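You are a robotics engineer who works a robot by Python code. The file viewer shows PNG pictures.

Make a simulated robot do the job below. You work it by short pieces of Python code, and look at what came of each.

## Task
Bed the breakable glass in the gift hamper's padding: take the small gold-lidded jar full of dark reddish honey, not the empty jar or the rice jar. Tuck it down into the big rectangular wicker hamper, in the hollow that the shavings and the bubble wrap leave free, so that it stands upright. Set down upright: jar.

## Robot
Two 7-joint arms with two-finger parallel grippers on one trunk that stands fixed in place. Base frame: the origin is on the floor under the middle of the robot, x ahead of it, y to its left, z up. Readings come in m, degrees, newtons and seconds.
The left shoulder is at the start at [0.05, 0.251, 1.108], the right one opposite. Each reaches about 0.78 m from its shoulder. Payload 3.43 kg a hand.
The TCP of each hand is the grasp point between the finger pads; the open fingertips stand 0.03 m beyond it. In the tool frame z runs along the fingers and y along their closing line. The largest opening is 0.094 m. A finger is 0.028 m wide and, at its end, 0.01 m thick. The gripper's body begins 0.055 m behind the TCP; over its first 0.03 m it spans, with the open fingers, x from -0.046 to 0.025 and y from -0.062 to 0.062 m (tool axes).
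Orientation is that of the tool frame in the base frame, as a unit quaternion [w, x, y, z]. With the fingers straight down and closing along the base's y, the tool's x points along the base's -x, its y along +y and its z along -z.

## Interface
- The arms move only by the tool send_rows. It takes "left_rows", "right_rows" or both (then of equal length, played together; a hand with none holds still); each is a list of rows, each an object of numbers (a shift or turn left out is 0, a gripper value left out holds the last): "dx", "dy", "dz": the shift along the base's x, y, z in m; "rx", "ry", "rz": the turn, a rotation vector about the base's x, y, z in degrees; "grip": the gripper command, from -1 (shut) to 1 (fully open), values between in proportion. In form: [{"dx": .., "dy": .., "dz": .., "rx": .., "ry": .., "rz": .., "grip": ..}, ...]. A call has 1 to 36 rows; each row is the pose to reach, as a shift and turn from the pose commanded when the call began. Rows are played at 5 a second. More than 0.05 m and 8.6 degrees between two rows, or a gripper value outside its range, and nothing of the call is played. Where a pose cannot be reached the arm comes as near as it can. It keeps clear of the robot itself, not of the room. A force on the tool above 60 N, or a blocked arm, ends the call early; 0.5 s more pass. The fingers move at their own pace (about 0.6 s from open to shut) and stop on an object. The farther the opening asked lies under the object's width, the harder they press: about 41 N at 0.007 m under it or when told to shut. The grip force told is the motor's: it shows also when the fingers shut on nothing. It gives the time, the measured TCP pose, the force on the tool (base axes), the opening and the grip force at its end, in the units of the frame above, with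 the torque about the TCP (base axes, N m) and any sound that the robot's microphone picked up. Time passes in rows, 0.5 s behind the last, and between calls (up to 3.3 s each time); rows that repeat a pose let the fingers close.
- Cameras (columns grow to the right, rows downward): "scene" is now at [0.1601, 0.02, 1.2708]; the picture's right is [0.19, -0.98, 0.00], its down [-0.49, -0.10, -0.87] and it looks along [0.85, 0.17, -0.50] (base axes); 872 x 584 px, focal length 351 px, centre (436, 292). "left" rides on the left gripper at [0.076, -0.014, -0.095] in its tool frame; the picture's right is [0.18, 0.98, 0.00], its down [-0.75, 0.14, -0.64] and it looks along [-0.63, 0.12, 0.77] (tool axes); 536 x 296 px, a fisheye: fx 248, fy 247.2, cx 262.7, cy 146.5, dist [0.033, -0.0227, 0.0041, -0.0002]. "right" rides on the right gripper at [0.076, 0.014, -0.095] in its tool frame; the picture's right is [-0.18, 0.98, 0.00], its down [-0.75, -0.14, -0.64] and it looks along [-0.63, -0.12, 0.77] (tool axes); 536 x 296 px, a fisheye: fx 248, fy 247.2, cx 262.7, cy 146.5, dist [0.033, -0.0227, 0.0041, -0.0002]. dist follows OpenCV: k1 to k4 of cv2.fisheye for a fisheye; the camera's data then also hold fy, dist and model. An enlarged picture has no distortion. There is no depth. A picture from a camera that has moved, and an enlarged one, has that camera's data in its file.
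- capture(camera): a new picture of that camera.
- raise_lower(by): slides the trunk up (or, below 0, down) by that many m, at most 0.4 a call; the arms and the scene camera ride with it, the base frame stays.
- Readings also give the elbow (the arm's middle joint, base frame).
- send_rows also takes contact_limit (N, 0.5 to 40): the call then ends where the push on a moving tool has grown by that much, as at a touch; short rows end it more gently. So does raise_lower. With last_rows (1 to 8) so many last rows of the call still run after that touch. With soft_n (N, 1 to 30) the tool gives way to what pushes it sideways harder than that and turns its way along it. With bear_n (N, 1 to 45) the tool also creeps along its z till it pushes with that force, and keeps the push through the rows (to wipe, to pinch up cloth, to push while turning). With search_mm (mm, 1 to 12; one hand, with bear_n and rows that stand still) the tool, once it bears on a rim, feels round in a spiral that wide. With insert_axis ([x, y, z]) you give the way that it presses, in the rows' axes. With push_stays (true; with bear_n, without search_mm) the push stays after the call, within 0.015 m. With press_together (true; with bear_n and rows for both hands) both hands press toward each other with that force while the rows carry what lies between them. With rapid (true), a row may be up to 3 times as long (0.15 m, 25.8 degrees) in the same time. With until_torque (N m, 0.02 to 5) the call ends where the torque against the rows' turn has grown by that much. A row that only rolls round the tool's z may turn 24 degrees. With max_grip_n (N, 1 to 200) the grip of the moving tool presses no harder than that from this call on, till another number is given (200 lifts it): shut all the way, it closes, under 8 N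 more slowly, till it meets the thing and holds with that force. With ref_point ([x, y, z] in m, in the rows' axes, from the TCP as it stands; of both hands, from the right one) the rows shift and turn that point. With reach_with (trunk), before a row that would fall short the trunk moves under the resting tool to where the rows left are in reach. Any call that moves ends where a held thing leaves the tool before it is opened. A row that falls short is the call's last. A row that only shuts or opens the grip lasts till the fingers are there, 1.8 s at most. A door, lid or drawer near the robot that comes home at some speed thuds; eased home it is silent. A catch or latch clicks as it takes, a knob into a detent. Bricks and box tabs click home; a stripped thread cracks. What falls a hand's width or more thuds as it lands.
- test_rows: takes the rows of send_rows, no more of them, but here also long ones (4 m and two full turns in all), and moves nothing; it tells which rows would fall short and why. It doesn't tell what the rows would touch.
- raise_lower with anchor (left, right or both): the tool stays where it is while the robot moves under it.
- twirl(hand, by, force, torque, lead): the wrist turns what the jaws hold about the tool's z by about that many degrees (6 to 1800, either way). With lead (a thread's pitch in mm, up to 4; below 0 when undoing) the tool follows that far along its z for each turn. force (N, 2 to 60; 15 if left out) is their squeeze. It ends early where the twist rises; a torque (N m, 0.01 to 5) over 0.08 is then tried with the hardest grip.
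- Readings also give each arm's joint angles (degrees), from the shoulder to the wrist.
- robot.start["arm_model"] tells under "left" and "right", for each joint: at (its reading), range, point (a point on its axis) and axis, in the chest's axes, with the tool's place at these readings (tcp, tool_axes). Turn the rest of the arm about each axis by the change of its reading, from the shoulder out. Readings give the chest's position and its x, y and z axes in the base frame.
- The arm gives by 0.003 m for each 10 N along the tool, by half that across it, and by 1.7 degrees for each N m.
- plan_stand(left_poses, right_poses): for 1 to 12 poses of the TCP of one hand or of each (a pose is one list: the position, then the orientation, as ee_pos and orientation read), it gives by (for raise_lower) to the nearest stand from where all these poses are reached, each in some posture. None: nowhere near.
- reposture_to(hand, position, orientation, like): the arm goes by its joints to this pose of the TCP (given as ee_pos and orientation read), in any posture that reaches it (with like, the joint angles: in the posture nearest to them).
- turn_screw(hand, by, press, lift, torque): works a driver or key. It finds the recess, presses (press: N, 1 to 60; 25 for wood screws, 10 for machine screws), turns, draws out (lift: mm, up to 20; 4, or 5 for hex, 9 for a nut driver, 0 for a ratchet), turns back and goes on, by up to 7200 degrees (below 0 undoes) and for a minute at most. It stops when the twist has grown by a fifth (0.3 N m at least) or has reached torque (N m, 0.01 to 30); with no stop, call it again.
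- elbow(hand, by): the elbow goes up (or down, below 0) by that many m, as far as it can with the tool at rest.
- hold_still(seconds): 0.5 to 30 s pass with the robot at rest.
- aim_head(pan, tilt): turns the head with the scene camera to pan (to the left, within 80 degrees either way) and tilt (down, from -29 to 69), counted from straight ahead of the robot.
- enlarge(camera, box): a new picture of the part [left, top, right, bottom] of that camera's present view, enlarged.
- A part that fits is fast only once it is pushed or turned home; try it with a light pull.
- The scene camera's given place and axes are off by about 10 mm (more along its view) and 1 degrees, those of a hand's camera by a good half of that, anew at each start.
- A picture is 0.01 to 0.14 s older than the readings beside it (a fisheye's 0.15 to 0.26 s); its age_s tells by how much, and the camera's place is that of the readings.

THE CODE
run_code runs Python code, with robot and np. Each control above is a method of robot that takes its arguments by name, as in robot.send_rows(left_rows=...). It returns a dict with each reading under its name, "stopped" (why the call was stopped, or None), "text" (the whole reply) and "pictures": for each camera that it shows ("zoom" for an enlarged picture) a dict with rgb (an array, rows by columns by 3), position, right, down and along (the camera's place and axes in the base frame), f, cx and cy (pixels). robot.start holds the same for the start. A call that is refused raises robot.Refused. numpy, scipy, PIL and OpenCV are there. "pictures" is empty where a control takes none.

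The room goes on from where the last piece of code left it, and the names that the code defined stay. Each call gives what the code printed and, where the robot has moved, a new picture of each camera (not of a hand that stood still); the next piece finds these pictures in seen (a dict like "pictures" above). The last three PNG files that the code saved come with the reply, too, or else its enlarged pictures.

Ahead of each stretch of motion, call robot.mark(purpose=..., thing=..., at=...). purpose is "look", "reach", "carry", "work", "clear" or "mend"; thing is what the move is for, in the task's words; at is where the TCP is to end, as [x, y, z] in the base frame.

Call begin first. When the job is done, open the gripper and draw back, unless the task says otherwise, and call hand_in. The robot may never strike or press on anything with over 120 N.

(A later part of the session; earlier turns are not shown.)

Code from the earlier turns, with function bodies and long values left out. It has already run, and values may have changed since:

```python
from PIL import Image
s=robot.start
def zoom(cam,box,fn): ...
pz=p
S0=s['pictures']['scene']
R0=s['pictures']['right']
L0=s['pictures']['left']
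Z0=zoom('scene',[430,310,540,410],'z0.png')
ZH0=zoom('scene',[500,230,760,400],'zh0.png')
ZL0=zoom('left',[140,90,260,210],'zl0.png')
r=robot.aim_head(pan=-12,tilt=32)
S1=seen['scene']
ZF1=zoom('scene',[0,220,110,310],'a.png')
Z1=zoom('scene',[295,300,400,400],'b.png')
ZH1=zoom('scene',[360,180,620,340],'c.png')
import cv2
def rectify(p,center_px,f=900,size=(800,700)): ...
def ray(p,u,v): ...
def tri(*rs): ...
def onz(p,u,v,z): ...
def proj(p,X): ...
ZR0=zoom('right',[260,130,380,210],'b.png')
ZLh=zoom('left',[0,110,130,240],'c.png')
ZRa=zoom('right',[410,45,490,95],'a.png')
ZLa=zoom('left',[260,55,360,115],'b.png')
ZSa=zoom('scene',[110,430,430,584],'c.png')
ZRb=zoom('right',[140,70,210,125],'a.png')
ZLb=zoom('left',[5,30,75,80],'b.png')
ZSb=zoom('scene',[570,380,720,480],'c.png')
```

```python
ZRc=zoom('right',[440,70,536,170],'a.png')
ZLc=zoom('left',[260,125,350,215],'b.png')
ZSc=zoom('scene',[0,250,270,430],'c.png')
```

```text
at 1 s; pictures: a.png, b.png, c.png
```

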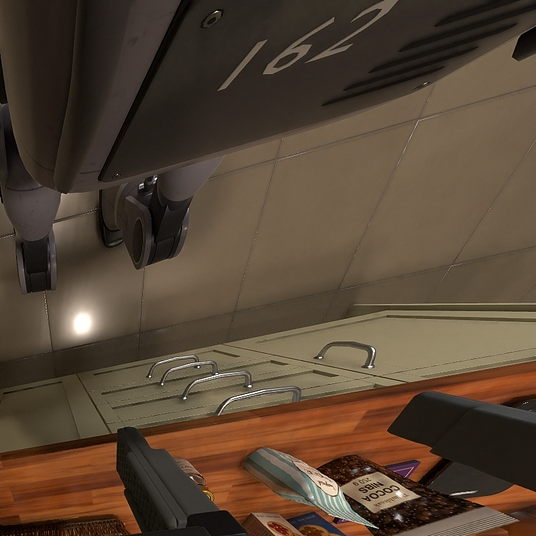

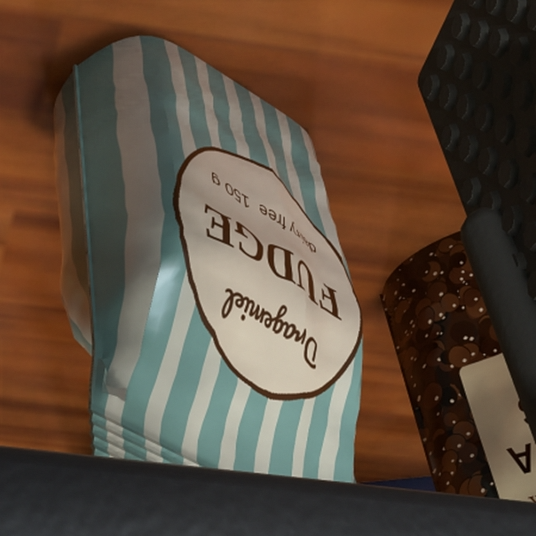

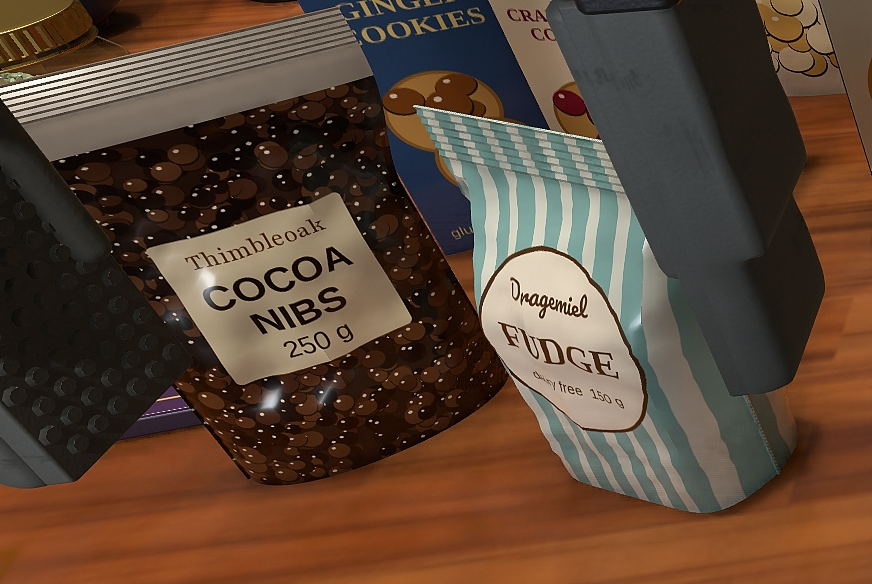

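```python
from scipy.optimize import least_squares
from scipy.spatial.transform import Rotation as Rot
for p in (S0,S1,Z0,ZH0,Z1,ZH1,ZF1,ZSa,ZSb,ZSc): p['cam']='scene'
for p in (L0,ZL0,ZLh,ZLa,ZLb,ZLc): p['cam']='left'
for p in (R0,ZR0,ZRa,ZRb,ZRc,pz): p['cam']='right'
ZSf=zoom('scene',[600,130,872,330],'x.png'); ZSf['cam']='scene'
obs={
'lid':[(Z0,432,123),(Z1,402,125),(ZL0,208,334)],
'sun':[(Z0,393,486),(Z1,446,494),(ZL0,247,135)],
'c_straw':[(Z0,130,178),(Z1,127,256),(ZL0,440,343)],
'c_bread':[(Z1,24,156),(ZL0,494,418)],
'c_Anear':[(ZH0,116,366),(Z0,724,158),(ZH1,129,475),(Z1,734,85),(ZR0,386,275)],
'c_Bl':[(ZH0,357,451),(ZH1,351,498),(ZR0,183,247)],
'c_Br':[(ZH0,494,463),(ZH1,459,481),(ZR0,75,267)],
'c_Cr':[(ZH0,802,521),(ZH1,682,468),(ZLh,303,161)],
'c_Dl':[(ZH1,751,459),(ZLh,260,155)],
'c_Dr':[(ZH1,857,454),(ZLh,188,143)],
'h2l':[(ZSa,187,463),(ZLa,345,229),(ZRa,170,230)],
'h2r':[(ZSa,480,403),(ZLa,46,174)],
'h3l':[(ZSa,273,562),(ZLa,293,128),(ZRa,63,189)],
'h3r':[(ZSa,528,507),(ZLa,39,81)],
'd1':[(ZSb,238,381),(ZRb,432,223),(ZLb,317,481)],
'd2':[(ZSb,441,342),(ZRb,268,252),(ZLb,268,472)],
'cocoaLL':[(ZSc,412,320),(ZLc,460,367)],
'fudgeg':[(ZSc,620,403),(ZLc,216,180)],
'fudgetip':[(ZSc,414,105),(pz,535-419,535-341)],
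'cocoatip':[(ZSc,338,6),(pz,535-345,535-245),(ZF1,681,205)],
}
# fingertip corners: (picture,u,v,tcp,quat,sx,sy,opening)
def Rq(q): return Rot.from_quat([q[1],q[2],q[3],q[0]])
Lp,Lq,Rp,Rq0=[np.array(s[k]) for k in ('left_ee_pos','left_orientation','right_ee_pos','right_orientation')]
fing=[(ZLa,453,371,Lp,Lq,1,1,.094),(ZLc,418,78,Lp,Lq,-1,1,.094),(ZSc,75,481,Lp,Lq,1,1,.094),(ZSc,193,358,Lp,Lq,-1,1,.094),
(ZRb,341,333,Rp,Rq0,1,-1,.094),(ZR0,352,42,Rp,Rq0,-1,1,.094),(ZSf,598,459,Rp,Rq0,1,-1,.094),(ZSf,476,395,Rp,Rq0,-1,-1,.094),
(R0,1030/3-.33,233/3-.33,Rp,Rq0,1,1,.094),(R0,590/3-.33,415/3-.33,Rp,Rq0,-1,-1,.094),(ZRc,387,430,Lp,Lq,-1,-1,.114)][:-1]
CI={'scene':0,'left':1,'right':2}
def fix(p,c=None):
    c=(CAL if c is None else c)[CI[p['cam']]]
    B=np.stack([p['right'],p['down'],p['along']],1)
    B2=B@Rot.from_rotvec(c[3:]).as_matrix()
    q=dict(p); q.update(position=p['position']+B@c[:3],right=B2[:,0],down=B2[:,1],along=B2[:,2]); return q
def solve(verbose=True):
    global CAL,P,ZC
    names=list(obs); X0=np.array([tri(*[ray(*o) for o in obs[n]])[0] for n in names])
    def ang(p,c,u,v,X):
        o,d=ray(fix(p,c),u,v); e=X-o; e/=np.linalg.norm(e); return np.cross(d,e)
    def res(x,show=False):
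        c=x[:18].reshape(3,6); zc,fw,fy,fz=x[18:22]; X=dict(zip(names,x[22:].reshape(-1,3))); r=[]
        r+=list(c[0]/[.008,.008,.012,.014,.014,.014])+list((c[1:]/[.004,.004,.007,.008,.008,.008]).ravel())
        r+=[(fw-.013)/.002,fy/.001,(fz-.03)/.001]
        for n in names:
            e=[ang(p,c,u,v,X[n])/.0012 for p,u,v in obs[n]]; r+=list(np.ravel(e))
            if n.startswith('c_'): r.append((X[n][2]-zc)/.0007)
            if show: print(n,X[n],np.linalg.norm(e,axis=1).round(1))
        for a,b in (('h2l','h3l'),('h2r','h3r')): r+=list((X[a]-X[b])[:2]/.001)
        for a,b in (('h2l','h2r'),('h3l','h3r'),('d1','d2')): r.append((X[a]-X[b])[2]/.001)
        for p,u,v,t,q,sx,sy,op in fing:
            F=t+Rq(q).apply([sx*fw,sy*(op/2+fy),fz]); e=ang(p,c,u,v,F)/.006; r+=list(e)
            if show: print('f',p['cam'],np.linalg.norm(e).round(1))
        return np.array(r)
    o=least_squares(res,np.r_[np.zeros(18),.9,.013,0,.03,X0.ravel()],x_scale=.01)
    if verbose: res(o.x,True)
    sd=np.sqrt(np.diag(np.linalg.inv(o.jac.T@o.jac)))
    CAL=o.x[:18].reshape(3,6); ZC=o.x[18]; P=dict(zip(names,o.x[22:].reshape(-1,3)))
    print(CAL,o.x[18:22],'sd zc,lid',sd[18],sd[22:25])
solve()
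```

```text
lid [0.5133 0.0415 1.0049] [1.6 1.1 2.1]
sun [0.4749 0.0406 0.9327] [0.7 0.7 0.9]
c_straw [0.5998 0.1287 0.909 ] [0.4 0.5 0.8]
c_bread [0.651  0.1635 0.909 ] [0.9 0.8]
c_Anear [ 0.6466 -0.0401  0.9088] [0.4 0.2 0.5 0.4 0.9]
c_Bl [ 0.6046 -0.149   0.9089] [0.6 0.5 0.1]
c_Br [ 0.6086 -0.2087  0.909 ] [0.2 0.5 0.3]
c_Cr [ 0.5972 -0.3295  0.909 ] [0.5 0.4 0.4]
c_Dl [ 0.5969 -0.3698  0.909 ] [0.4 0.4]
c_Dr [ 0.5914 -0.4301  0.909 ] [0.6 0.7]
h2l [0.4691 0.3366 0.6536] [0.3 0.7 0.3]
h2r [0.4696 0.177  0.6536] [0.3 0.2]
h3l [0.4689 0.3364 0.509 ] [1.2 0.9 0.5]
h3r [0.4696 0.177  0.509 ] [0.5 0.5]
d1 [ 0.4701 -0.408   0.6812] [0.3 0.2 0.6]
d2 [ 0.4697 -0.4817  0.6814] [0.6 0.6 0.3]
cocoaLL [0.5658 0.3246 0.9613] [0.4 0.3]
fudgeg [0.4941 0.22   0.9668] [0.6 0.4]
fudgetip [0.5479 0.2705 1.0689] [0. 0.]
cocoatip [0.5957 0.31   1.0879] [0.3 0.2 0.1]
f left 0.5
f left 0.2
f scene 0.3
f scene 0.2
f right 0.1
f right 0.8
f scene 0.3
f scene 0.4
f right 0.4
f right 0.9
[[-0.0122  0.0002 -0.0206 -0.0117 -0.0084 -0.0114]
 [-0.0021  0.001   0.005  -0.0029  0.0087  0.0056]
 [ 0.0004  0.0006 -0.0018  0.0061  0.0027  0.0022]] [0.909  0.0135 0.0009 0.03  ] sd zc,lid 0.0031459980700861163 [0.0029 0.0009 0.0028]
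at 1 s; pictures: x.png
```

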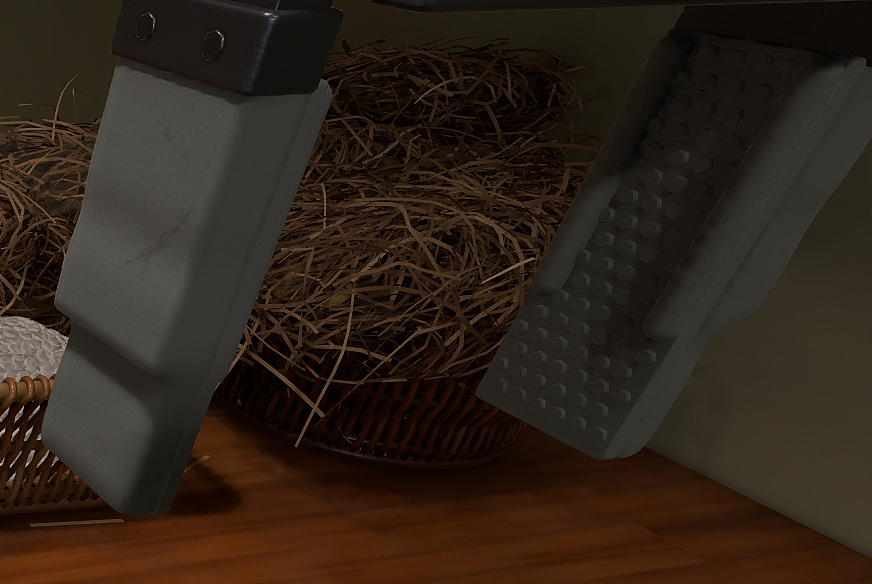

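```python
from PIL import ImageDraw
def circ(c,r,z,n=72):
    t=np.linspace(0,2*np.pi,n); return np.stack([c[0]+r*np.cos(t),c[1]+r*np.sin(t),np.full(n,z)],1)
def draw(p,curves,fn,sc=1,rot=False):
    q=fix(p); im=Image.fromarray(p['rgb']); im=im.resize((im.width*sc,im.height*sc),Image.LANCZOS); d=ImageDraw.Draw(im)
    for C in curves: d.line([tuple(x) for x in (proj(q,C)+.5)*sc-.5],fill=(0,255,0),width=1)
    if rot: im=im.rotate(180)
    im.save(fn)
def hd(p,u,v,c):
    o,d=ray(fix(p),u,v); n=np.array([-d[1],d[0]]); n/=np.linalg.norm(n); t=(np.array(c)-o[:2])@d[:2]/(d[:2]@d[:2]); return round((o[:2]-c)@n,4), round(o[2]+t*d[2],4)
J=P['lid'][:2]
for o in [(Z0,260,400),(Z0,571,320),(Z0,298,165),(Z0,563,170),(Z1,290,400),(Z1,598,330),(ZL0,337,210),(ZL0,293,315)]: print(hd(*o,J))
print('base front',onz(fix(Z0),400,547,ZC+.002),onz(fix(Z1),445,552,ZC+.002))
cs=[circ(J,.031,1.005),circ(J,.031,.99),circ(J,.038,ZC+.003),circ(J,.038,.97)]
draw(Z1,cs,'a.png'); draw(ZL0,cs,'b.png')
print('hamper base',[onz(fix(ZH1),u,v,ZC+.002) for u,v in [(175,495),(400,480),(830,435)]])
print([onz(fix(ZLh),u,v,ZC+.002) for u,v in [(192,156),(450,192)]])
print('rim right corner',tri(ray(fix(S0),850,340),ray(fix(ZLh),15,210)))
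print('rim left corner',tri(ray(fix(ZH0),142,232),ray(fix(ZH1),128,343)))
ZLi=zoom('left',[0,125,80,205],'c.png'); ZLi['cam']='left'
```

```text
(np.float64(0.0352), np.float64(0.9192))
(np.float64(-0.0362), np.float64(0.9568))
(np.float64(0.029), np.float64(0.9918))
(np.float64(-0.0299), np.float64(0.9987))
(np.float64(0.0346), np.float64(0.9371))
(np.float64(-0.0366), np.float64(0.9383))
(np.float64(0.0337), np.float64(0.9184))
(np.float64(0.0272), np.float64(0.9847))
base front [0.4774 0.0382 0.911 ] [0.4777 0.0436 0.911 ]
hamper base [array([ 0.6216, -0.0609,  0.911 ]), array([ 0.6122, -0.1778,  0.911 ]), array([ 0.6075, -0.4236,  0.911 ])]
[array([ 0.6083, -0.4358,  0.911 ]), array([ 0.6155, -0.1908,  0.911 ])]
rim right corner (array([ 0.5165, -0.3374,  1.0584]), [0.005, 0.005])
rim left corner (array([ 0.6905, -0.047 ,  0.9634]), [0.0005, 0.0005])
at 1 s; pictures: a.png, b.png, c.png
```

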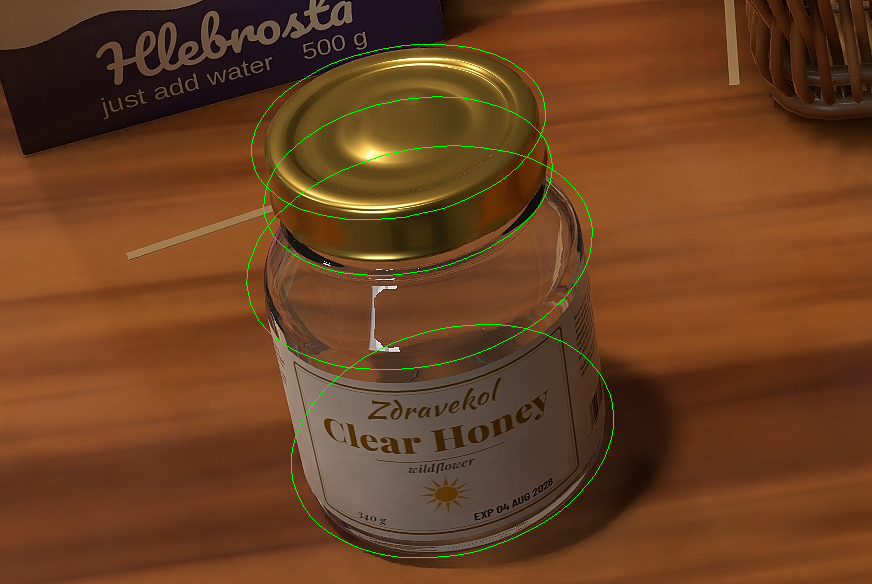

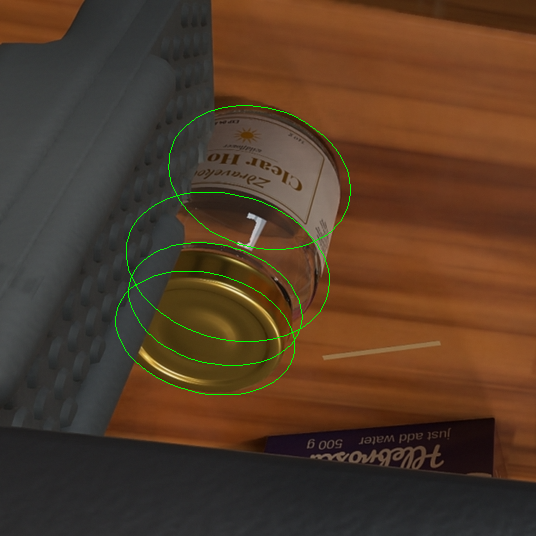

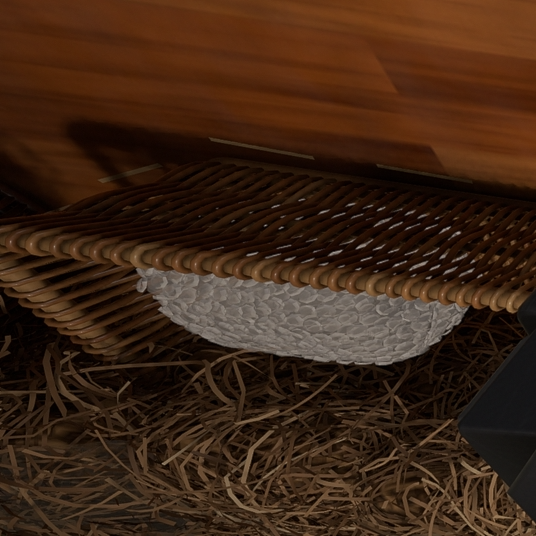

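```python
for z in (.97,.98,.99,1.0,1.01,1.02):
    print(z,[onz(fix(ZH1),u,v,z)[:2] for u,v in [(160,347),(370,331),(600,313),(765,302)]],[onz(fix(ZLi),u,v,z)[:2] for u,v in [(500,297),(330,278),(150,256)]], 'left rim',[onz(fix(ZH1),u,v,z)[:2] for u,v in [(108,300),(100,235)]],[onz(fix(ZH0),u,v,z)[:2] for u,v in [(135,190),(135,120)]])
# stereo between the two head views
def sift_tri(a,b,ratio=.8,tol=.0012):
    sf=cv2.SIFT_create(contrastThreshold=.01)
    cl=cv2.createCLAHE(3,(8,8))
    ka,da=sf.detectAndCompute(cl.apply(cv2.cvtColor(a['rgb'],cv2.COLOR_RGB2GRAY)),None); kb,db=sf.detectAndCompute(cl.apply(cv2.cvtColor(b['rgb'],cv2.COLOR_RGB2GRAY)),None)
    out=[]; fa,fb=fix(a),fix(b)
    for m,n in cv2.BFMatcher().knnMatch(da,db,k=2):
        if m.distance<ratio*n.distance:
            X,e=tri(ray(fa,*ka[m.queryIdx].pt),ray(fb,*kb[m.trainIdx].pt))
            if max(e)<tol: out.append((*ka[m.queryIdx].pt,*kb[m.trainIdx].pt,*X))
    return np.array(out)
M=sift_tri(ZH1,ZH0); print(len(M))
def annot(p,M,fn,sc=2,gap=28):
    im=Image.fromarray(np.clip(255*(p['rgb']/255.)**.7,0,255).astype('u1')); im=im.resize((im.width*sc,im.height*sc)); d=ImageDraw.Draw(im); done=[]
    for m in M:
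        if all(np.hypot(*(m[:2]-q))>gap for q in done):
            done.append(m[:2]); d.ellipse([m[0]*sc-2,m[1]*sc-2,m[0]*sc+2,m[1]*sc+2],fill='red'); d.text((m[0]*sc+3,m[1]*sc),'%d\n%d\n%d'%tuple(m[4:]*1000),fill=(0,255,255))
    im.save(fn)
annot(ZH1,M,'a.png')
```

```text
0.97 [array([ 0.671 , -0.0619]), array([ 0.667 , -0.1736]), array([ 0.6629, -0.3029]), array([ 0.6578, -0.3991])] [array([ 0.6554, -0.232 ]), array([ 0.6534, -0.3394]), array([ 0.6494, -0.444 ])] left rim [array([ 0.7279, -0.0402]), array([ 0.814 , -0.0432])] [array([ 0.7246, -0.044 ]), array([ 0.8144, -0.0478])]
0.98 [array([ 0.6538, -0.0601]), array([ 0.65  , -0.1682]), array([ 0.646 , -0.2932]), array([ 0.6411, -0.3863])] [array([ 0.641 , -0.2201]), array([ 0.6392, -0.3237]), array([ 0.6352, -0.4247])] left rim [array([ 0.7089, -0.0391]), array([ 0.7922, -0.042 ])] [array([ 0.7058, -0.0416]), array([ 0.7927, -0.0454])]
0.99 [array([ 0.6367, -0.0582]), array([ 0.633 , -0.1627]), array([ 0.6292, -0.2836]), array([ 0.6243, -0.3735])] [array([ 0.6267, -0.2081]), array([ 0.6249, -0.3081]), array([ 0.6211, -0.4054])] left rim [array([ 0.6899, -0.038 ]), array([ 0.7704, -0.0407])] [array([ 0.687 , -0.0393]), array([ 0.771 , -0.0429])]
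1.0 [array([ 0.6195, -0.0564]), array([ 0.616 , -0.1573]), array([ 0.6123, -0.2739]), array([ 0.6076, -0.3607])] [array([ 0.6124, -0.1962]), array([ 0.6107, -0.2924]), array([ 0.607 , -0.3861])] left rim [array([ 0.6709, -0.0368]), array([ 0.7486, -0.0395])] [array([ 0.6682, -0.037 ]), array([ 0.7493, -0.0405])]
1.01 [array([ 0.6024, -0.0546]), array([ 0.5989, -0.1518]), array([ 0.5954, -0.2642]), array([ 0.5909, -0.3479])] [array([ 0.5981, -0.1843]), array([ 0.5964, -0.2768]), array([ 0.5929, -0.3668])] left rim [array([ 0.6519, -0.0357]), array([ 0.7268, -0.0383])] [array([ 0.6494, -0.0346]), array([ 0.7276, -0.038 ])]
1.02 [array([ 0.5852, -0.0528]), array([ 0.5819, -0.1463]), array([ 0.5785, -0.2546]), array([ 0.5742, -0.3351])] [array([ 0.5838, -0.1724]), array([ 0.5821, -0.2611]), array([ 0.5788, -0.3475])] left rim [array([ 0.6329, -0.0346]), array([ 0.705 , -0.0371])] [array([ 0.6306, -0.0323]), array([ 0.7059, -0.0356])]
912
at 1 s; pictures: a.png
```

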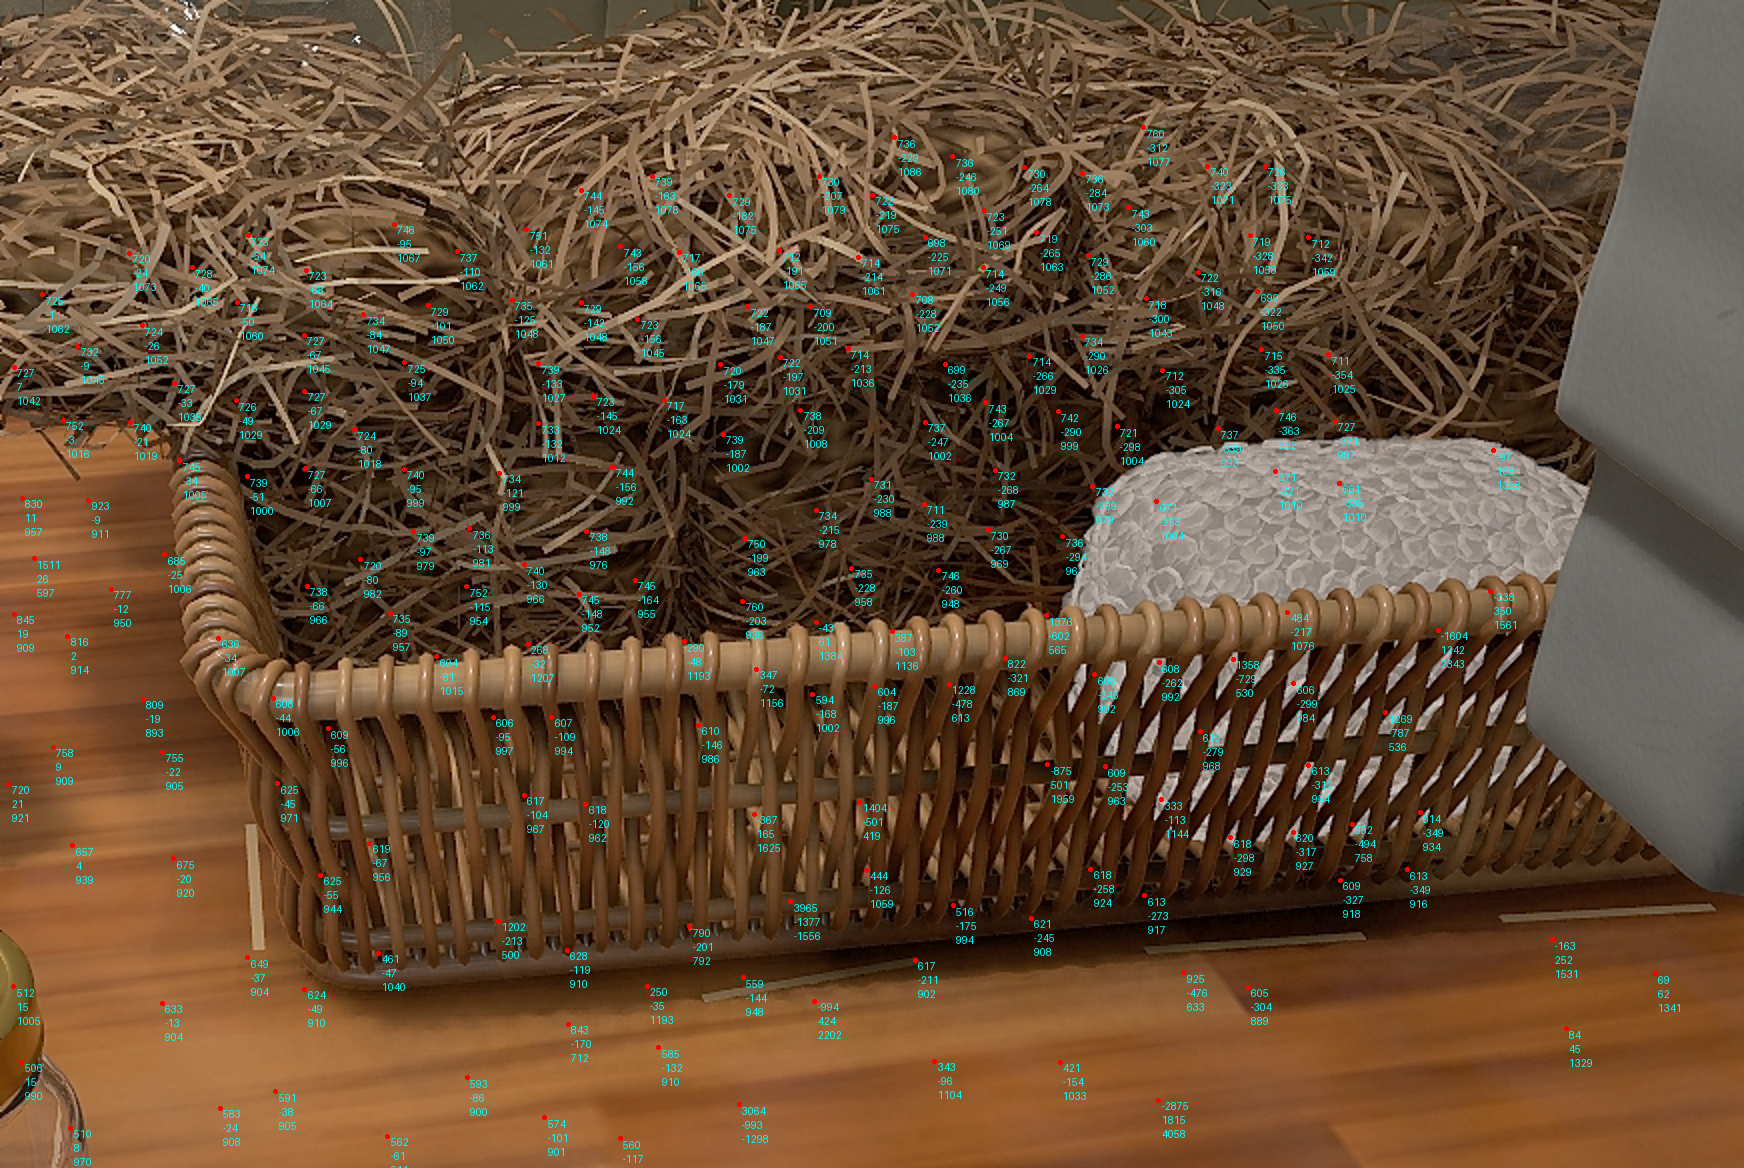

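```python
from scipy.spatial.transform import Slerp
DOWN=Rq([0,0,1,0])
def ori(yaw,tilt): return Rot.from_euler('z',yaw,degrees=True)*Rot.from_euler('y',-tilt,degrees=True)*DOWN
def wxyz(R): q=R.as_quat(); return [q[3],q[0],q[1],q[2]]
def rows(poses,cur,grip=None):
    out=[]
    for i,(p,R) in enumerate(poses):
        d=np.array(p)-cur[0]; v=(R*cur[1].inv()).as_rotvec(degrees=True)
        w=dict(dx=float(d[0]),dy=float(d[1]),dz=float(d[2]),rx=float(v[0]),ry=float(v[1]),rz=float(v[2]))
        if grip is not None: w['grip']=float(grip[i] if hasattr(grip,'__len__') else grip)
        out.append(w)
    return out
def ease(t): return t*t*(3-2*t)
def line(a,b,n,e=ease):
    sl=Slerp([0,1],Rot.concatenate([a[1],b[1]]))
    return [(a[0]+(b[0]-a[0])*e(t),sl(float(np.clip(e(t),0,1)))) for t in np.linspace(0,1,n+1)[1:]]
cur=(np.array(r['right_ee_pos']),Rq(r['right_orientation']))
RG=ori(38,30); G=np.array([.512,.0405,.975]); zt=RG.apply([0,0,1]); print(zt)
PRE=(G-.085*zt,RG)
RP=ori(0,30); PL=np.array([.674,-.175,.983])
plan=line(cur,PRE,12)+line(PRE,(G,RG),3)+[(G+[0,0,.06],RG)]+line((G+[0,-.03,.13],RG),(PL+[0,0,.125],RP),8)+line((PL+[0,0,.125],RP),(PL,RP),4)
t=robot.test_rows(right_rows=rows(plan,cur)); print(t['text'])
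print(robot.plan_stand(right_poses=[list(map(float,list(p)+wxyz(R))) for p,R in [PRE,(G,RG),(PL+[0,0,.125],RP),(PL,RP)]])['text'])
```

```text
[ 0.394   0.3078 -0.866 ]
every row is in reach
by: 0.1
at 1 s; pictures: scene
```

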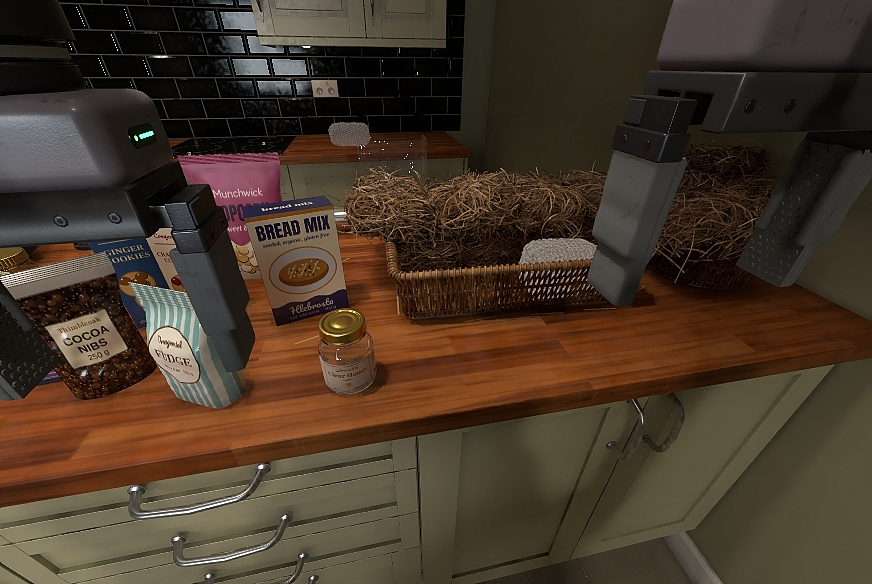

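```python
def ps(*pp): return robot.plan_stand(right_poses=[list(map(float,list(p)+wxyz(R))) for p,R in pp])['text']
for tl in (30,33,36):
    a=ori(38,tl); b=ori(0,tl)
    print(tl,ps((G-.085*a.apply([0,0,1]),a)),ps((G,a)),ps((PL+[0,0,.125],b)),ps((PL,b)))
```

```text
30 by: 0.0 by: 0.0 by: 0.1 by: 0.0
33 by: 0.0 by: 0.0 by: 0.1 by: 0.0
36 by: 0.0 by: 0.0 by: 0.1 by: 0.0
at 1 s; pictures: scene
```

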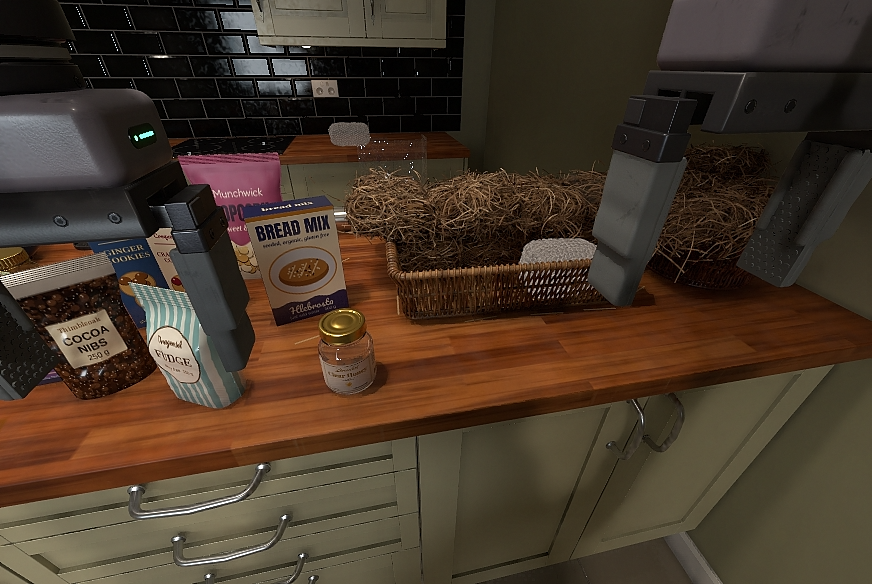

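```python
am=s['arm_model']['right']; ch=np.array(s['chest position'])
def fk(q):
    R=np.eye(3); t=np.zeros(3); pts=[]
    for a,p,q0,qq in zip(am['axis'],am['point'],am['at'],q):
        pts.append(R@np.array(p)+t+ch)
        Ri=Rot.from_rotvec(np.array(a)*np.radians(qq-q0)).as_matrix(); p=np.array(p)
        t=t+R@(p-Ri@p); R=R@Ri
    return R@np.array(am['tcp'])+t+ch,Rot.from_matrix(R@np.array(am['tool_axes']).T),pts
rg=np.array(am['range'])
def ik(p,R,q0):
    f=lambda q:np.r_[(fk(q)[0]-p)*1000,(fk(q)[1]*R.inv()).as_rotvec(degrees=True)*3,(q-q0)*.01]
    o=least_squares(f,np.clip(q0,rg[:,0]+.5,rg[:,1]-.5),bounds=(rg[:,0],rg[:,1])); return o.x,np.linalg.norm(o.fun[:6])
q=np.array(am['at'])
for i,(p,R) in enumerate(plan):
    q,e=ik(p,R,q)
    if i%2==1: print(p,q.round(0),round(e,2),fk(q)[2][3],round(np.linalg.norm(fk(q)[2][5]-fk(q)[2][1]),3))
print(np.linalg.norm(np.subtract(*[fk([90,0,0,2,0,0,0])[2][k] for k in (5,1)])))
for x in (.64,.655,.674):
    print(x,[ps((np.array([x,-.175,z]),ori(0,33))) for z in (1.05,1.08,1.10)])
```

```text
[ 0.3009 -0.1691  1.1912] [ 126.   40.  -75.  109.  -50.  112. -102.] 0.0 [ 0.242  -0.4262  1.2542] 0.374
[ 0.3364 -0.1324  1.1627] [ 122.   35.  -76.  109.  -60.  105. -109.] 0.0 [ 0.2642 -0.4073  1.2444] 0.373
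[ 0.3826 -0.0847  1.1256] [ 116.   30.  -79.  107.  -73.   95. -117.] 0.0 [ 0.2902 -0.3813  1.2277] 0.379
[ 0.4288 -0.037   1.0885] [ 110.   24.  -83.  103.  -85.   85. -126.] 0.0 [ 0.3123 -0.3539  1.2064] 0.395
[ 0.4643 -0.0003  1.06  ] [ 106.   19.  -86.   98.  -93.   77. -134.] 0.0 [ 0.3265 -0.3312  1.1869] 0.413
[0.4785 0.0143 1.0486] [ 104.   18.  -87.   96.  -96.   74. -137.] 0.0 [ 0.3314 -0.3216  1.1784] 0.422
[0.5033 0.0337 0.9941] [  98.   13.  -91.   90. -101.   68. -138.] 0.0 [ 0.3416 -0.3     1.1501] 0.443
[0.512  0.0405 1.035 ] [ 102.   11.  -88.   84.  -97.   71. -142.] 0.0 [ 0.3401 -0.2882  1.1683] 0.46
[ 0.5373 -0.0185  1.1055] [ 108.   17.  -84.   80.  -92.   79. -146.] 0.0 [ 0.3272 -0.3165  1.1975] 0.474
[ 0.593  -0.0822  1.1065] [ 108.   19.  -86.   71.  -94.   79. -145.] 0.0 [ 0.3248 -0.3275  1.1961] 0.501
[ 0.6487 -0.146   1.1075] [ 107.   17.  -88.   55.  -96.   80. -147.] 0.0 [ 0.3278 -0.3176  1.1948] 0.538
[ 0.674 -0.175  1.108] [ 107.   14.  -89.   44.  -97.   79. -150.] 0.0 [ 0.3315 -0.3013  1.194 ] 0.559
[ 0.674  -0.175   1.0455] [ 102.   18.  -91.   52. -100.   74. -144.] 0.0 [ 0.3344 -0.3218  1.1652] 0.544
[ 0.674 -0.175  0.983] [  96.   19.  -94.   56. -103.   68. -140.] 0.0 [ 0.3363 -0.3311  1.1365] 0.535
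0.5863509109468914
0.64 ['by: 0.1', 'by: 0.1', 'by: 0.1']
0.655 ['by: 0.1', 'by: 0.1', 'by: 0.1']
0.674 ['by: 0.1', 'by: 0.1', 'by: 0.1']
at 1 s; pictures: scene
```

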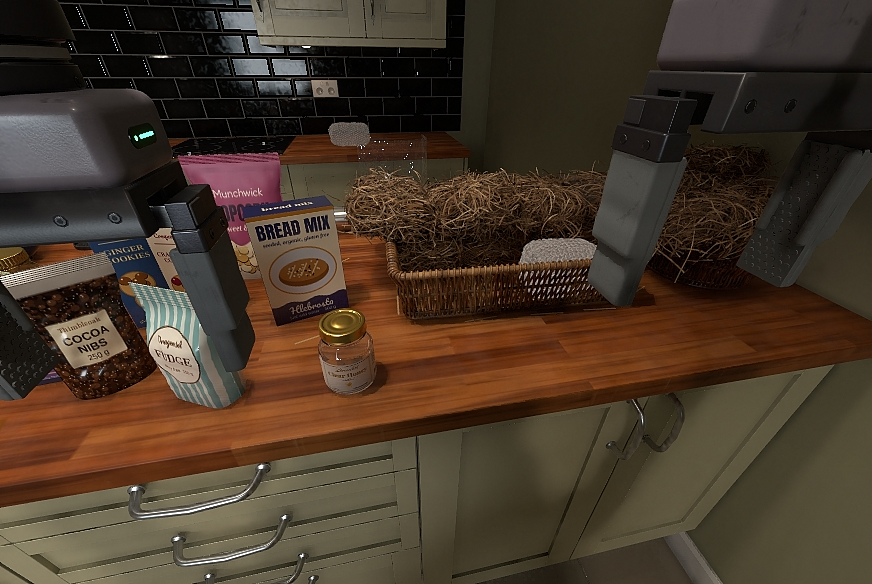

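```python
robot.mark(purpose='reach',thing='small gold-lidded honey jar',at=[float(x) for x in G])
r=robot.send_rows(right_rows=rows(line(cur,PRE,12),cur,1)); print(r['text']); cur=PRE
```

```text
time_s: 4.2
left_ee_pos: [0.3166, 0.1274, 1.1648]
left_orientation: [0.0, 0.0, 1.0, 0.0]
left_wrist_force: [0.9, -0.2, 0.7]
left_moment: [-0.02, -0.02, 0.01]
left_opening: 0.0939
left_finger_force: 0.1
left_joint angles: [113.7, 29.8, -66.8, 106.2, -57.5, 115.1, -91.8]
left_elbow: [0.2922, 0.3818, 1.2244]
right_ee_pos: [0.479, 0.0133, 1.0493]
right_orientation: [0.244, -0.313, 0.914, 0.081]
right_wrist_force: [-0.8, 0.9, -0.1]
right_moment: [0.0, -0.02, 0.01]
right_opening: 0.0941
right_finger_force: 0.0
right_joint angles: [106.9, 17.4, -90.4, 95.5, -93.8, 70.9, -136.4]
right_elbow: [0.3286, -0.3203, 1.1925]
right joints allow a turn about the tool's z of: [310.0, -30.0]
trunk travel left (down, up): [-0.324, 0.108]
chest position: [0.0005, 0.0005, 1.1079]
chest axes: [[1.0, 0.0, 0.0], [0.0, 1.0, 0.0001], [0.0, -0.0001, 1.0]]
head pan, tilt: [-12.0, 32.1]
at 4 s; pictures: scene, right
```

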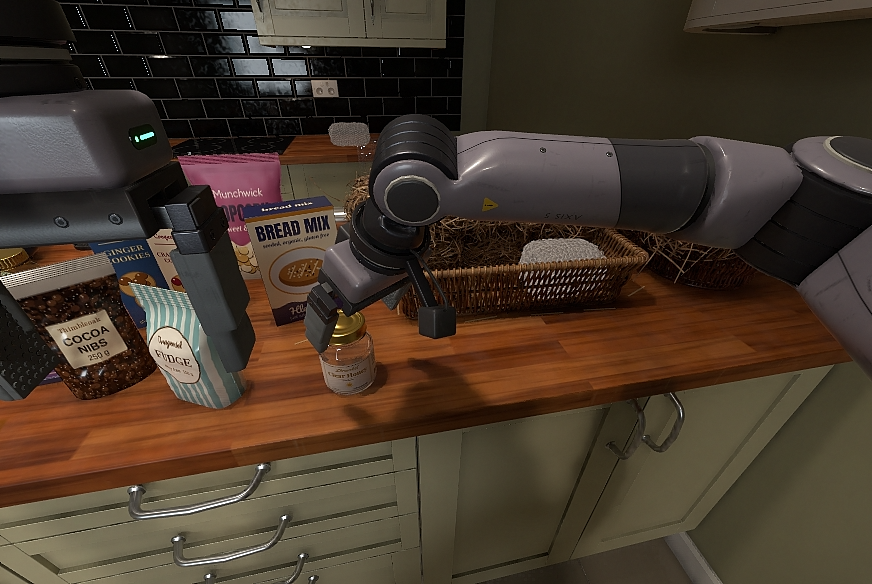

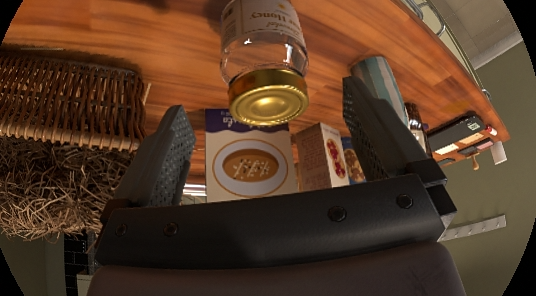

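```python
R2=seen['right']; R2['cam']='right'; r2=r
ZR2=zoom('right',[195,0,335,140],'x.png'); ZR2['cam']='right'
J=G[:2]
cs=[circ(J,.029,1.005),circ(J,.029,.992),circ(J,.0355,ZC+.003),circ(J,.0355,.97)]
draw(ZR2,cs,'a.png',sc=2)
ZR2h=zoom('right',[60,60,190,190],'b.png'); ZR2h['cam']='right'
ZS2=zoom('scene',[290,220,470,400],'c.png'); ZS2['cam']='scene'
```

```text
at 4 s; pictures: a.png, b.png, c.png
```

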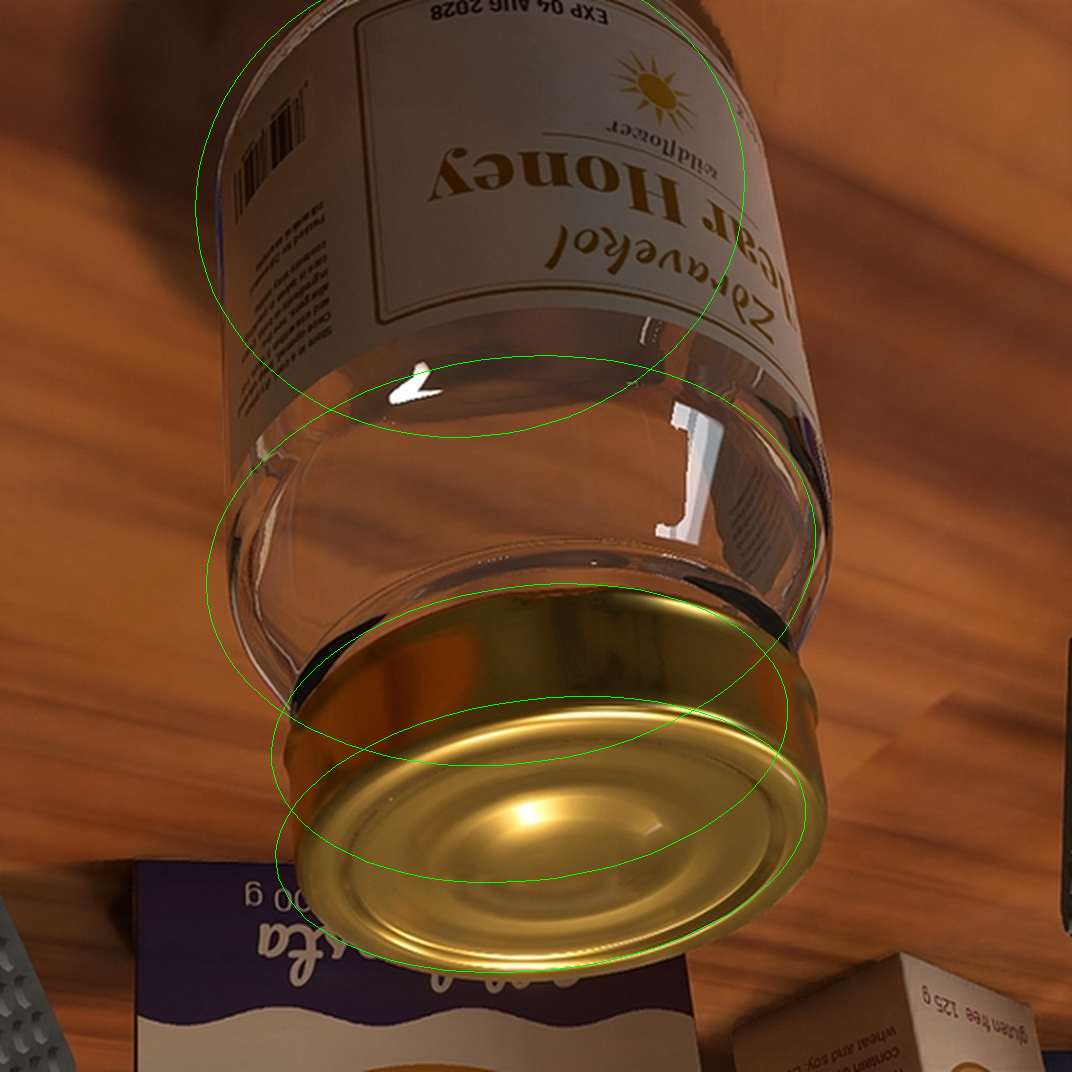

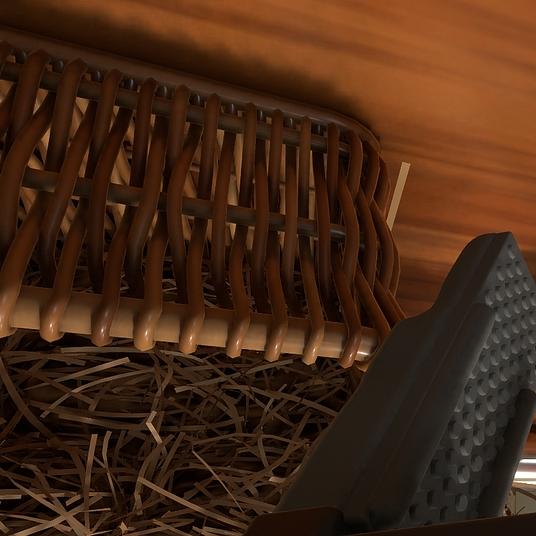

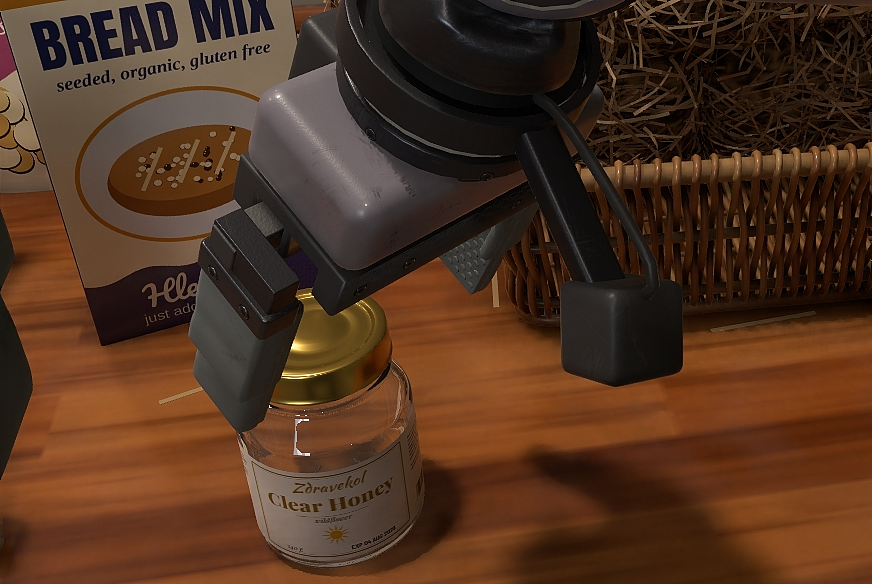

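```python
obs['lid'].append((ZR2,280,424)); obs['sun'].append((ZR2,327,46)); obs['c_Anear'].append((ZR2h,406,163))
solve()
for z in (1.003,1.005,1.007): print(z,onz(fix(ZR2),280,424,z))
print(proj(fix(ZR2),[*J,1.005]))
for o in [(ZR2,110,150),(ZR2,398,150),(ZR2,143,385),(ZR2,413,400)]: print(hd(*o,J))
for z in (1.0,1.005,1.01): print(z,[onz(fix(ZR2h),u,v,z)[:2] for u,v in [(30,308),(170,322),(295,335)]],[onz(fix(ZH1),u,v,z)[:2] for u,v in [(160,347),(370,331)]])
```

```text
lid [0.5113 0.0422 1.0045] [2.1 1.9 1.5 0.9]
sun [0.4744 0.0412 0.9316] [0.7 0.7 0.8 0.2]
c_straw [0.5991 0.1293 0.9075] [0.4 0.5 0.8]
c_bread [0.6502 0.1641 0.9075] [0.8 0.7]
c_Anear [ 0.6464 -0.0395  0.9073] [0.6 0.4 0.7 0.6 0.8 0.5]
c_Bl [ 0.6043 -0.1485  0.9074] [0.5 0.2 0.2]
c_Br [ 0.6084 -0.2082  0.9075] [0.3 0.5 0.2]
c_Cr [ 0.5969 -0.3289  0.9075] [0.4 0.3 0.2]
c_Dl [ 0.5965 -0.369   0.9074] [0.5 0.5]
c_Dr [ 0.5911 -0.4292  0.9075] [0.5 0.6]
h2l [0.4667 0.336  0.6548] [0.3 0.7 0.4]
h2r [0.4674 0.1771 0.6549] [0.3 0.1]
h3l [0.4664 0.336  0.5104] [1.3 0.9 0.7]
h3r [0.4672 0.1772 0.5104] [0.5 0.6]
d1 [ 0.4695 -0.4075  0.6797] [0.2 0.3 0.5]
d2 [ 0.4692 -0.4812  0.6798] [0.5 0.5 0.4]
cocoaLL [0.563  0.3235 0.9618] [0.4 0.3]
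fudgeg [0.4925 0.2198 0.9667] [0.6 0.4]
fudgetip [0.548  0.2714 1.0676] [0.3 0.3]
cocoatip [0.5959 0.3109 1.0865] [0.2 0.1 0.3]
f left 0.5
f left 0.4
f scene 0.6
f scene 0.4
f right 0.4
f right 1.2
f scene 0.6
f scene 0.6
f right 0.3
f right 0.8
[[-0.0127  0.0005 -0.0201 -0.0137 -0.0086 -0.0118]
 [-0.002   0.0009  0.006  -0.0003  0.0096  0.0055]
 [ 0.      0.0012 -0.0011  0.0093  0.004   0.0018]] [0.9074 0.0135 0.0007 0.0303] sd zc,lid 0.0020769332000621595 [0.0012 0.0007 0.0011]
1.003 [0.5131 0.0435 1.003 ]
1.005 [0.5103 0.0416 1.005 ]
1.007 [0.5074 0.0397 1.007 ]
[[271.6666 426.9857]]
(np.float64(-0.0329), np.float64(0.9259))
(np.float64(0.038), np.float64(0.9402))
(np.float64(-0.0275), np.float64(0.9936))
(np.float64(0.0308), np.float64(1.006))
1.0 [array([ 0.6193, -0.1282]), array([ 0.6201, -0.098 ]), array([ 0.6213, -0.0665])] [array([ 0.6168, -0.0554]), array([ 0.6132, -0.1557])]
1.005 [array([ 0.6067, -0.1238]), array([ 0.6075, -0.0951]), array([ 0.6087, -0.0653])] [array([ 0.6082, -0.0545]), array([ 0.6047, -0.153 ])]
1.01 [array([ 0.5942, -0.1194]), array([ 0.5949, -0.0923]), array([ 0.5961, -0.0641])] [array([ 0.5997, -0.0536]), array([ 0.5963, -0.1503])]
at 4 s; pictures: none, as the robot has not moved
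```

```python
G=np.array([.5108,.0425,.973])
robot.mark(purpose='reach',thing='small gold-lidded honey jar',at=[float(x) for x in G])
pl=line(cur,(G,RG),6)+[(G,RG)]
r=robot.send_rows(right_rows=rows(pl,cur,[1]*6+[-1]),max_grip_n=25); print(r['text']); cur=(G,RG)
```

```text
time_s: 7.2
left_ee_pos: [0.3167, 0.1274, 1.1648]
left_orientation: [0.0, 0.0, 1.0, 0.0]
left_wrist_force: [0.0, 0.1, 1.2]
left_moment: [0.02, -0.02, -0.02]
left_opening: 0.0939
left_finger_force: 0.0
left_joint angles: [113.7, 29.8, -66.8, 106.2, -57.5, 115.1, -91.8]
left_elbow: [0.2922, 0.3818, 1.2244]
right_ee_pos: [0.5112, 0.0417, 0.9728]
right_orientation: [0.245, -0.312, 0.914, 0.084]
right_wrist_force: [-0.1, -0.8, 0.6]
right_moment: [0.03, 0.01, -0.03]
right_opening: 0.07
right_finger_force: 22.8
right_joint angles: [98.6, 11.3, -95.5, 87.1, -101.2, 63.3, -137.4]
right_elbow: [0.3452, -0.2892, 1.1489]
right joints allow a turn about the tool's z of: [340.0, -30.0]
trunk travel left (down, up): [-0.324, 0.108]
chest position: [0.0005, 0.0005, 1.1079]
chest axes: [[1.0, 0.0, 0.0], [0.0, 1.0, 0.0], [0.0, 0.0, 1.0]]
head pan, tilt: [-12.0, 32.1]
at 7 s; pictures: scene, right
```

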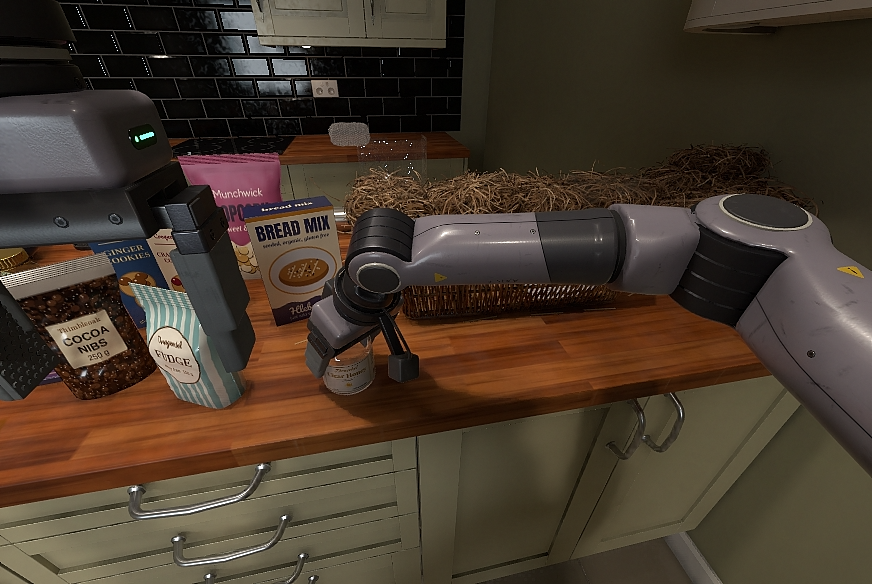

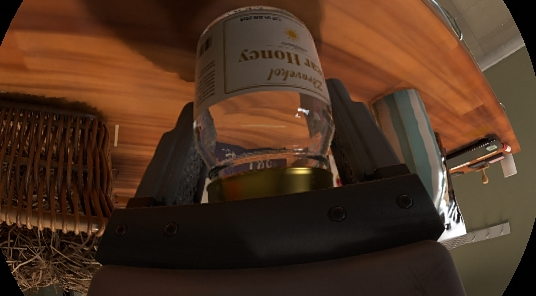

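```python
R3=seen['right']; R3['cam']='right'; r3=r
ZR3=zoom('right',[180,0,350,170],'x.png'); ZR3['cam']='right'
def bez(Ps,Ra,Rb,n):
    t=np.linspace(0,1,400)[:,None]; C=(1-t)**3*Ps[0]+3*t*(1-t)**2*Ps[1]+3*t*t*(1-t)*Ps[2]+t**3*Ps[3]
    L=np.r_[0,np.cumsum(np.linalg.norm(np.diff(C,axis=0),axis=1))]; L/=L[-1]
    sl=Slerp([0,1],Rot.concatenate([Ra,Rb])); out=[]
    for u in ease(np.linspace(0,1,n+1)[1:]):
        out.append((np.array([np.interp(u,L,C[:,k]) for k in range(3)]),sl(float(np.clip((u-.05)/.95,0,1)))))
    return out
RP=ori(0,30); HOV=np.array([.668,-.172,1.103])
pl=bez([G,G+[0,0,.14],np.array([.53,-.13,1.125]),HOV],RG,RP,15)
for p,_ in pl: print(p, 'jar bottom',round(p[2]-.0655,3))
assert all(p[2]-.0655>1.03 for p,_ in pl if p[0]>.545)
t=robot.test_rows(right_rows=rows(pl,cur)); print(t['text'])
if 'every row' in t['text']:
    robot.mark(purpose='carry',thing='honey jar into the hollow of the wicker hamper',at=[.674,-.172,.981])
    r=robot.send_rows(right_rows=rows(pl,cur)); print(r['text']); cur=(HOV,RP)
```

```text
[0.5108 0.0424 0.9775] jar bottom 0.912
[0.5109 0.0416 0.9903] jar bottom 0.925
[0.5114 0.038  1.0098] jar bottom 0.944
[0.5129 0.0291 1.0335] jar bottom 0.968
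[0.5165 0.0126 1.0582] jar bottom 0.993
[ 0.5233 -0.0116  1.0796] jar bottom 1.014
[ 0.534  -0.0407  1.0955] jar bottom 1.03
[ 0.549  -0.0714  1.1055] jar bottom 1.04
[ 0.5679 -0.1004  1.1105] jar bottom 1.045
[ 0.5897 -0.1253  1.1117] jar bottom 1.046
[ 0.6125 -0.1446  1.1104] jar bottom 1.045
[ 0.634 -0.158  1.108] jar bottom 1.042
[ 0.6518 -0.1663  1.1055] jar bottom 1.04
[ 0.6637 -0.1706  1.1037] jar bottom 1.038
[ 0.668 -0.172  1.103] jar bottom 1.038
every row is in reach
time_s: 10.6
left_ee_pos: [0.3169, 0.1274, 1.1647]
left_orientation: [0.0, 0.001, 1.0, 0.0]
left_wrist_force: [0.6, 0.5, -0.3]
left_moment: [0.03, -0.02, -0.02]
left_opening: 0.0939
left_finger_force: 0.1
left_joint angles: [113.7, 29.7, -66.8, 106.1, -57.5, 115.2, -91.8]
left_elbow: [0.2922, 0.3818, 1.2244]
right_ee_pos: [0.6677, -0.1733, 1.1031]
right_orientation: [0.256, 0.001, 0.967, 0.0]
right_wrist_force: [-0.1, -0.4, -1.6]
right_moment: [-0.02, -0.01, 0.01]
right_opening: 0.0698
right_finger_force: 21.6
right_joint angles: [108.4, 14.9, -93.6, 47.1, -93.7, 77.7, -146.9]
right_elbow: [0.3262, -0.307, 1.1992]
right joints allow a turn about the tool's z of: [320.0, -20.0]
trunk travel left (down, up): [-0.324, 0.108]
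chest position: [0.0007, 0.0005, 1.1073]
chest axes: [[1.0, 0.0, -0.0003], [0.0, 1.0, 0.0], [0.0003, 0.0, 1.0]]
head pan, tilt: [-12.0, 32.1]
at 11 s; pictures: scene, right, x.png
```

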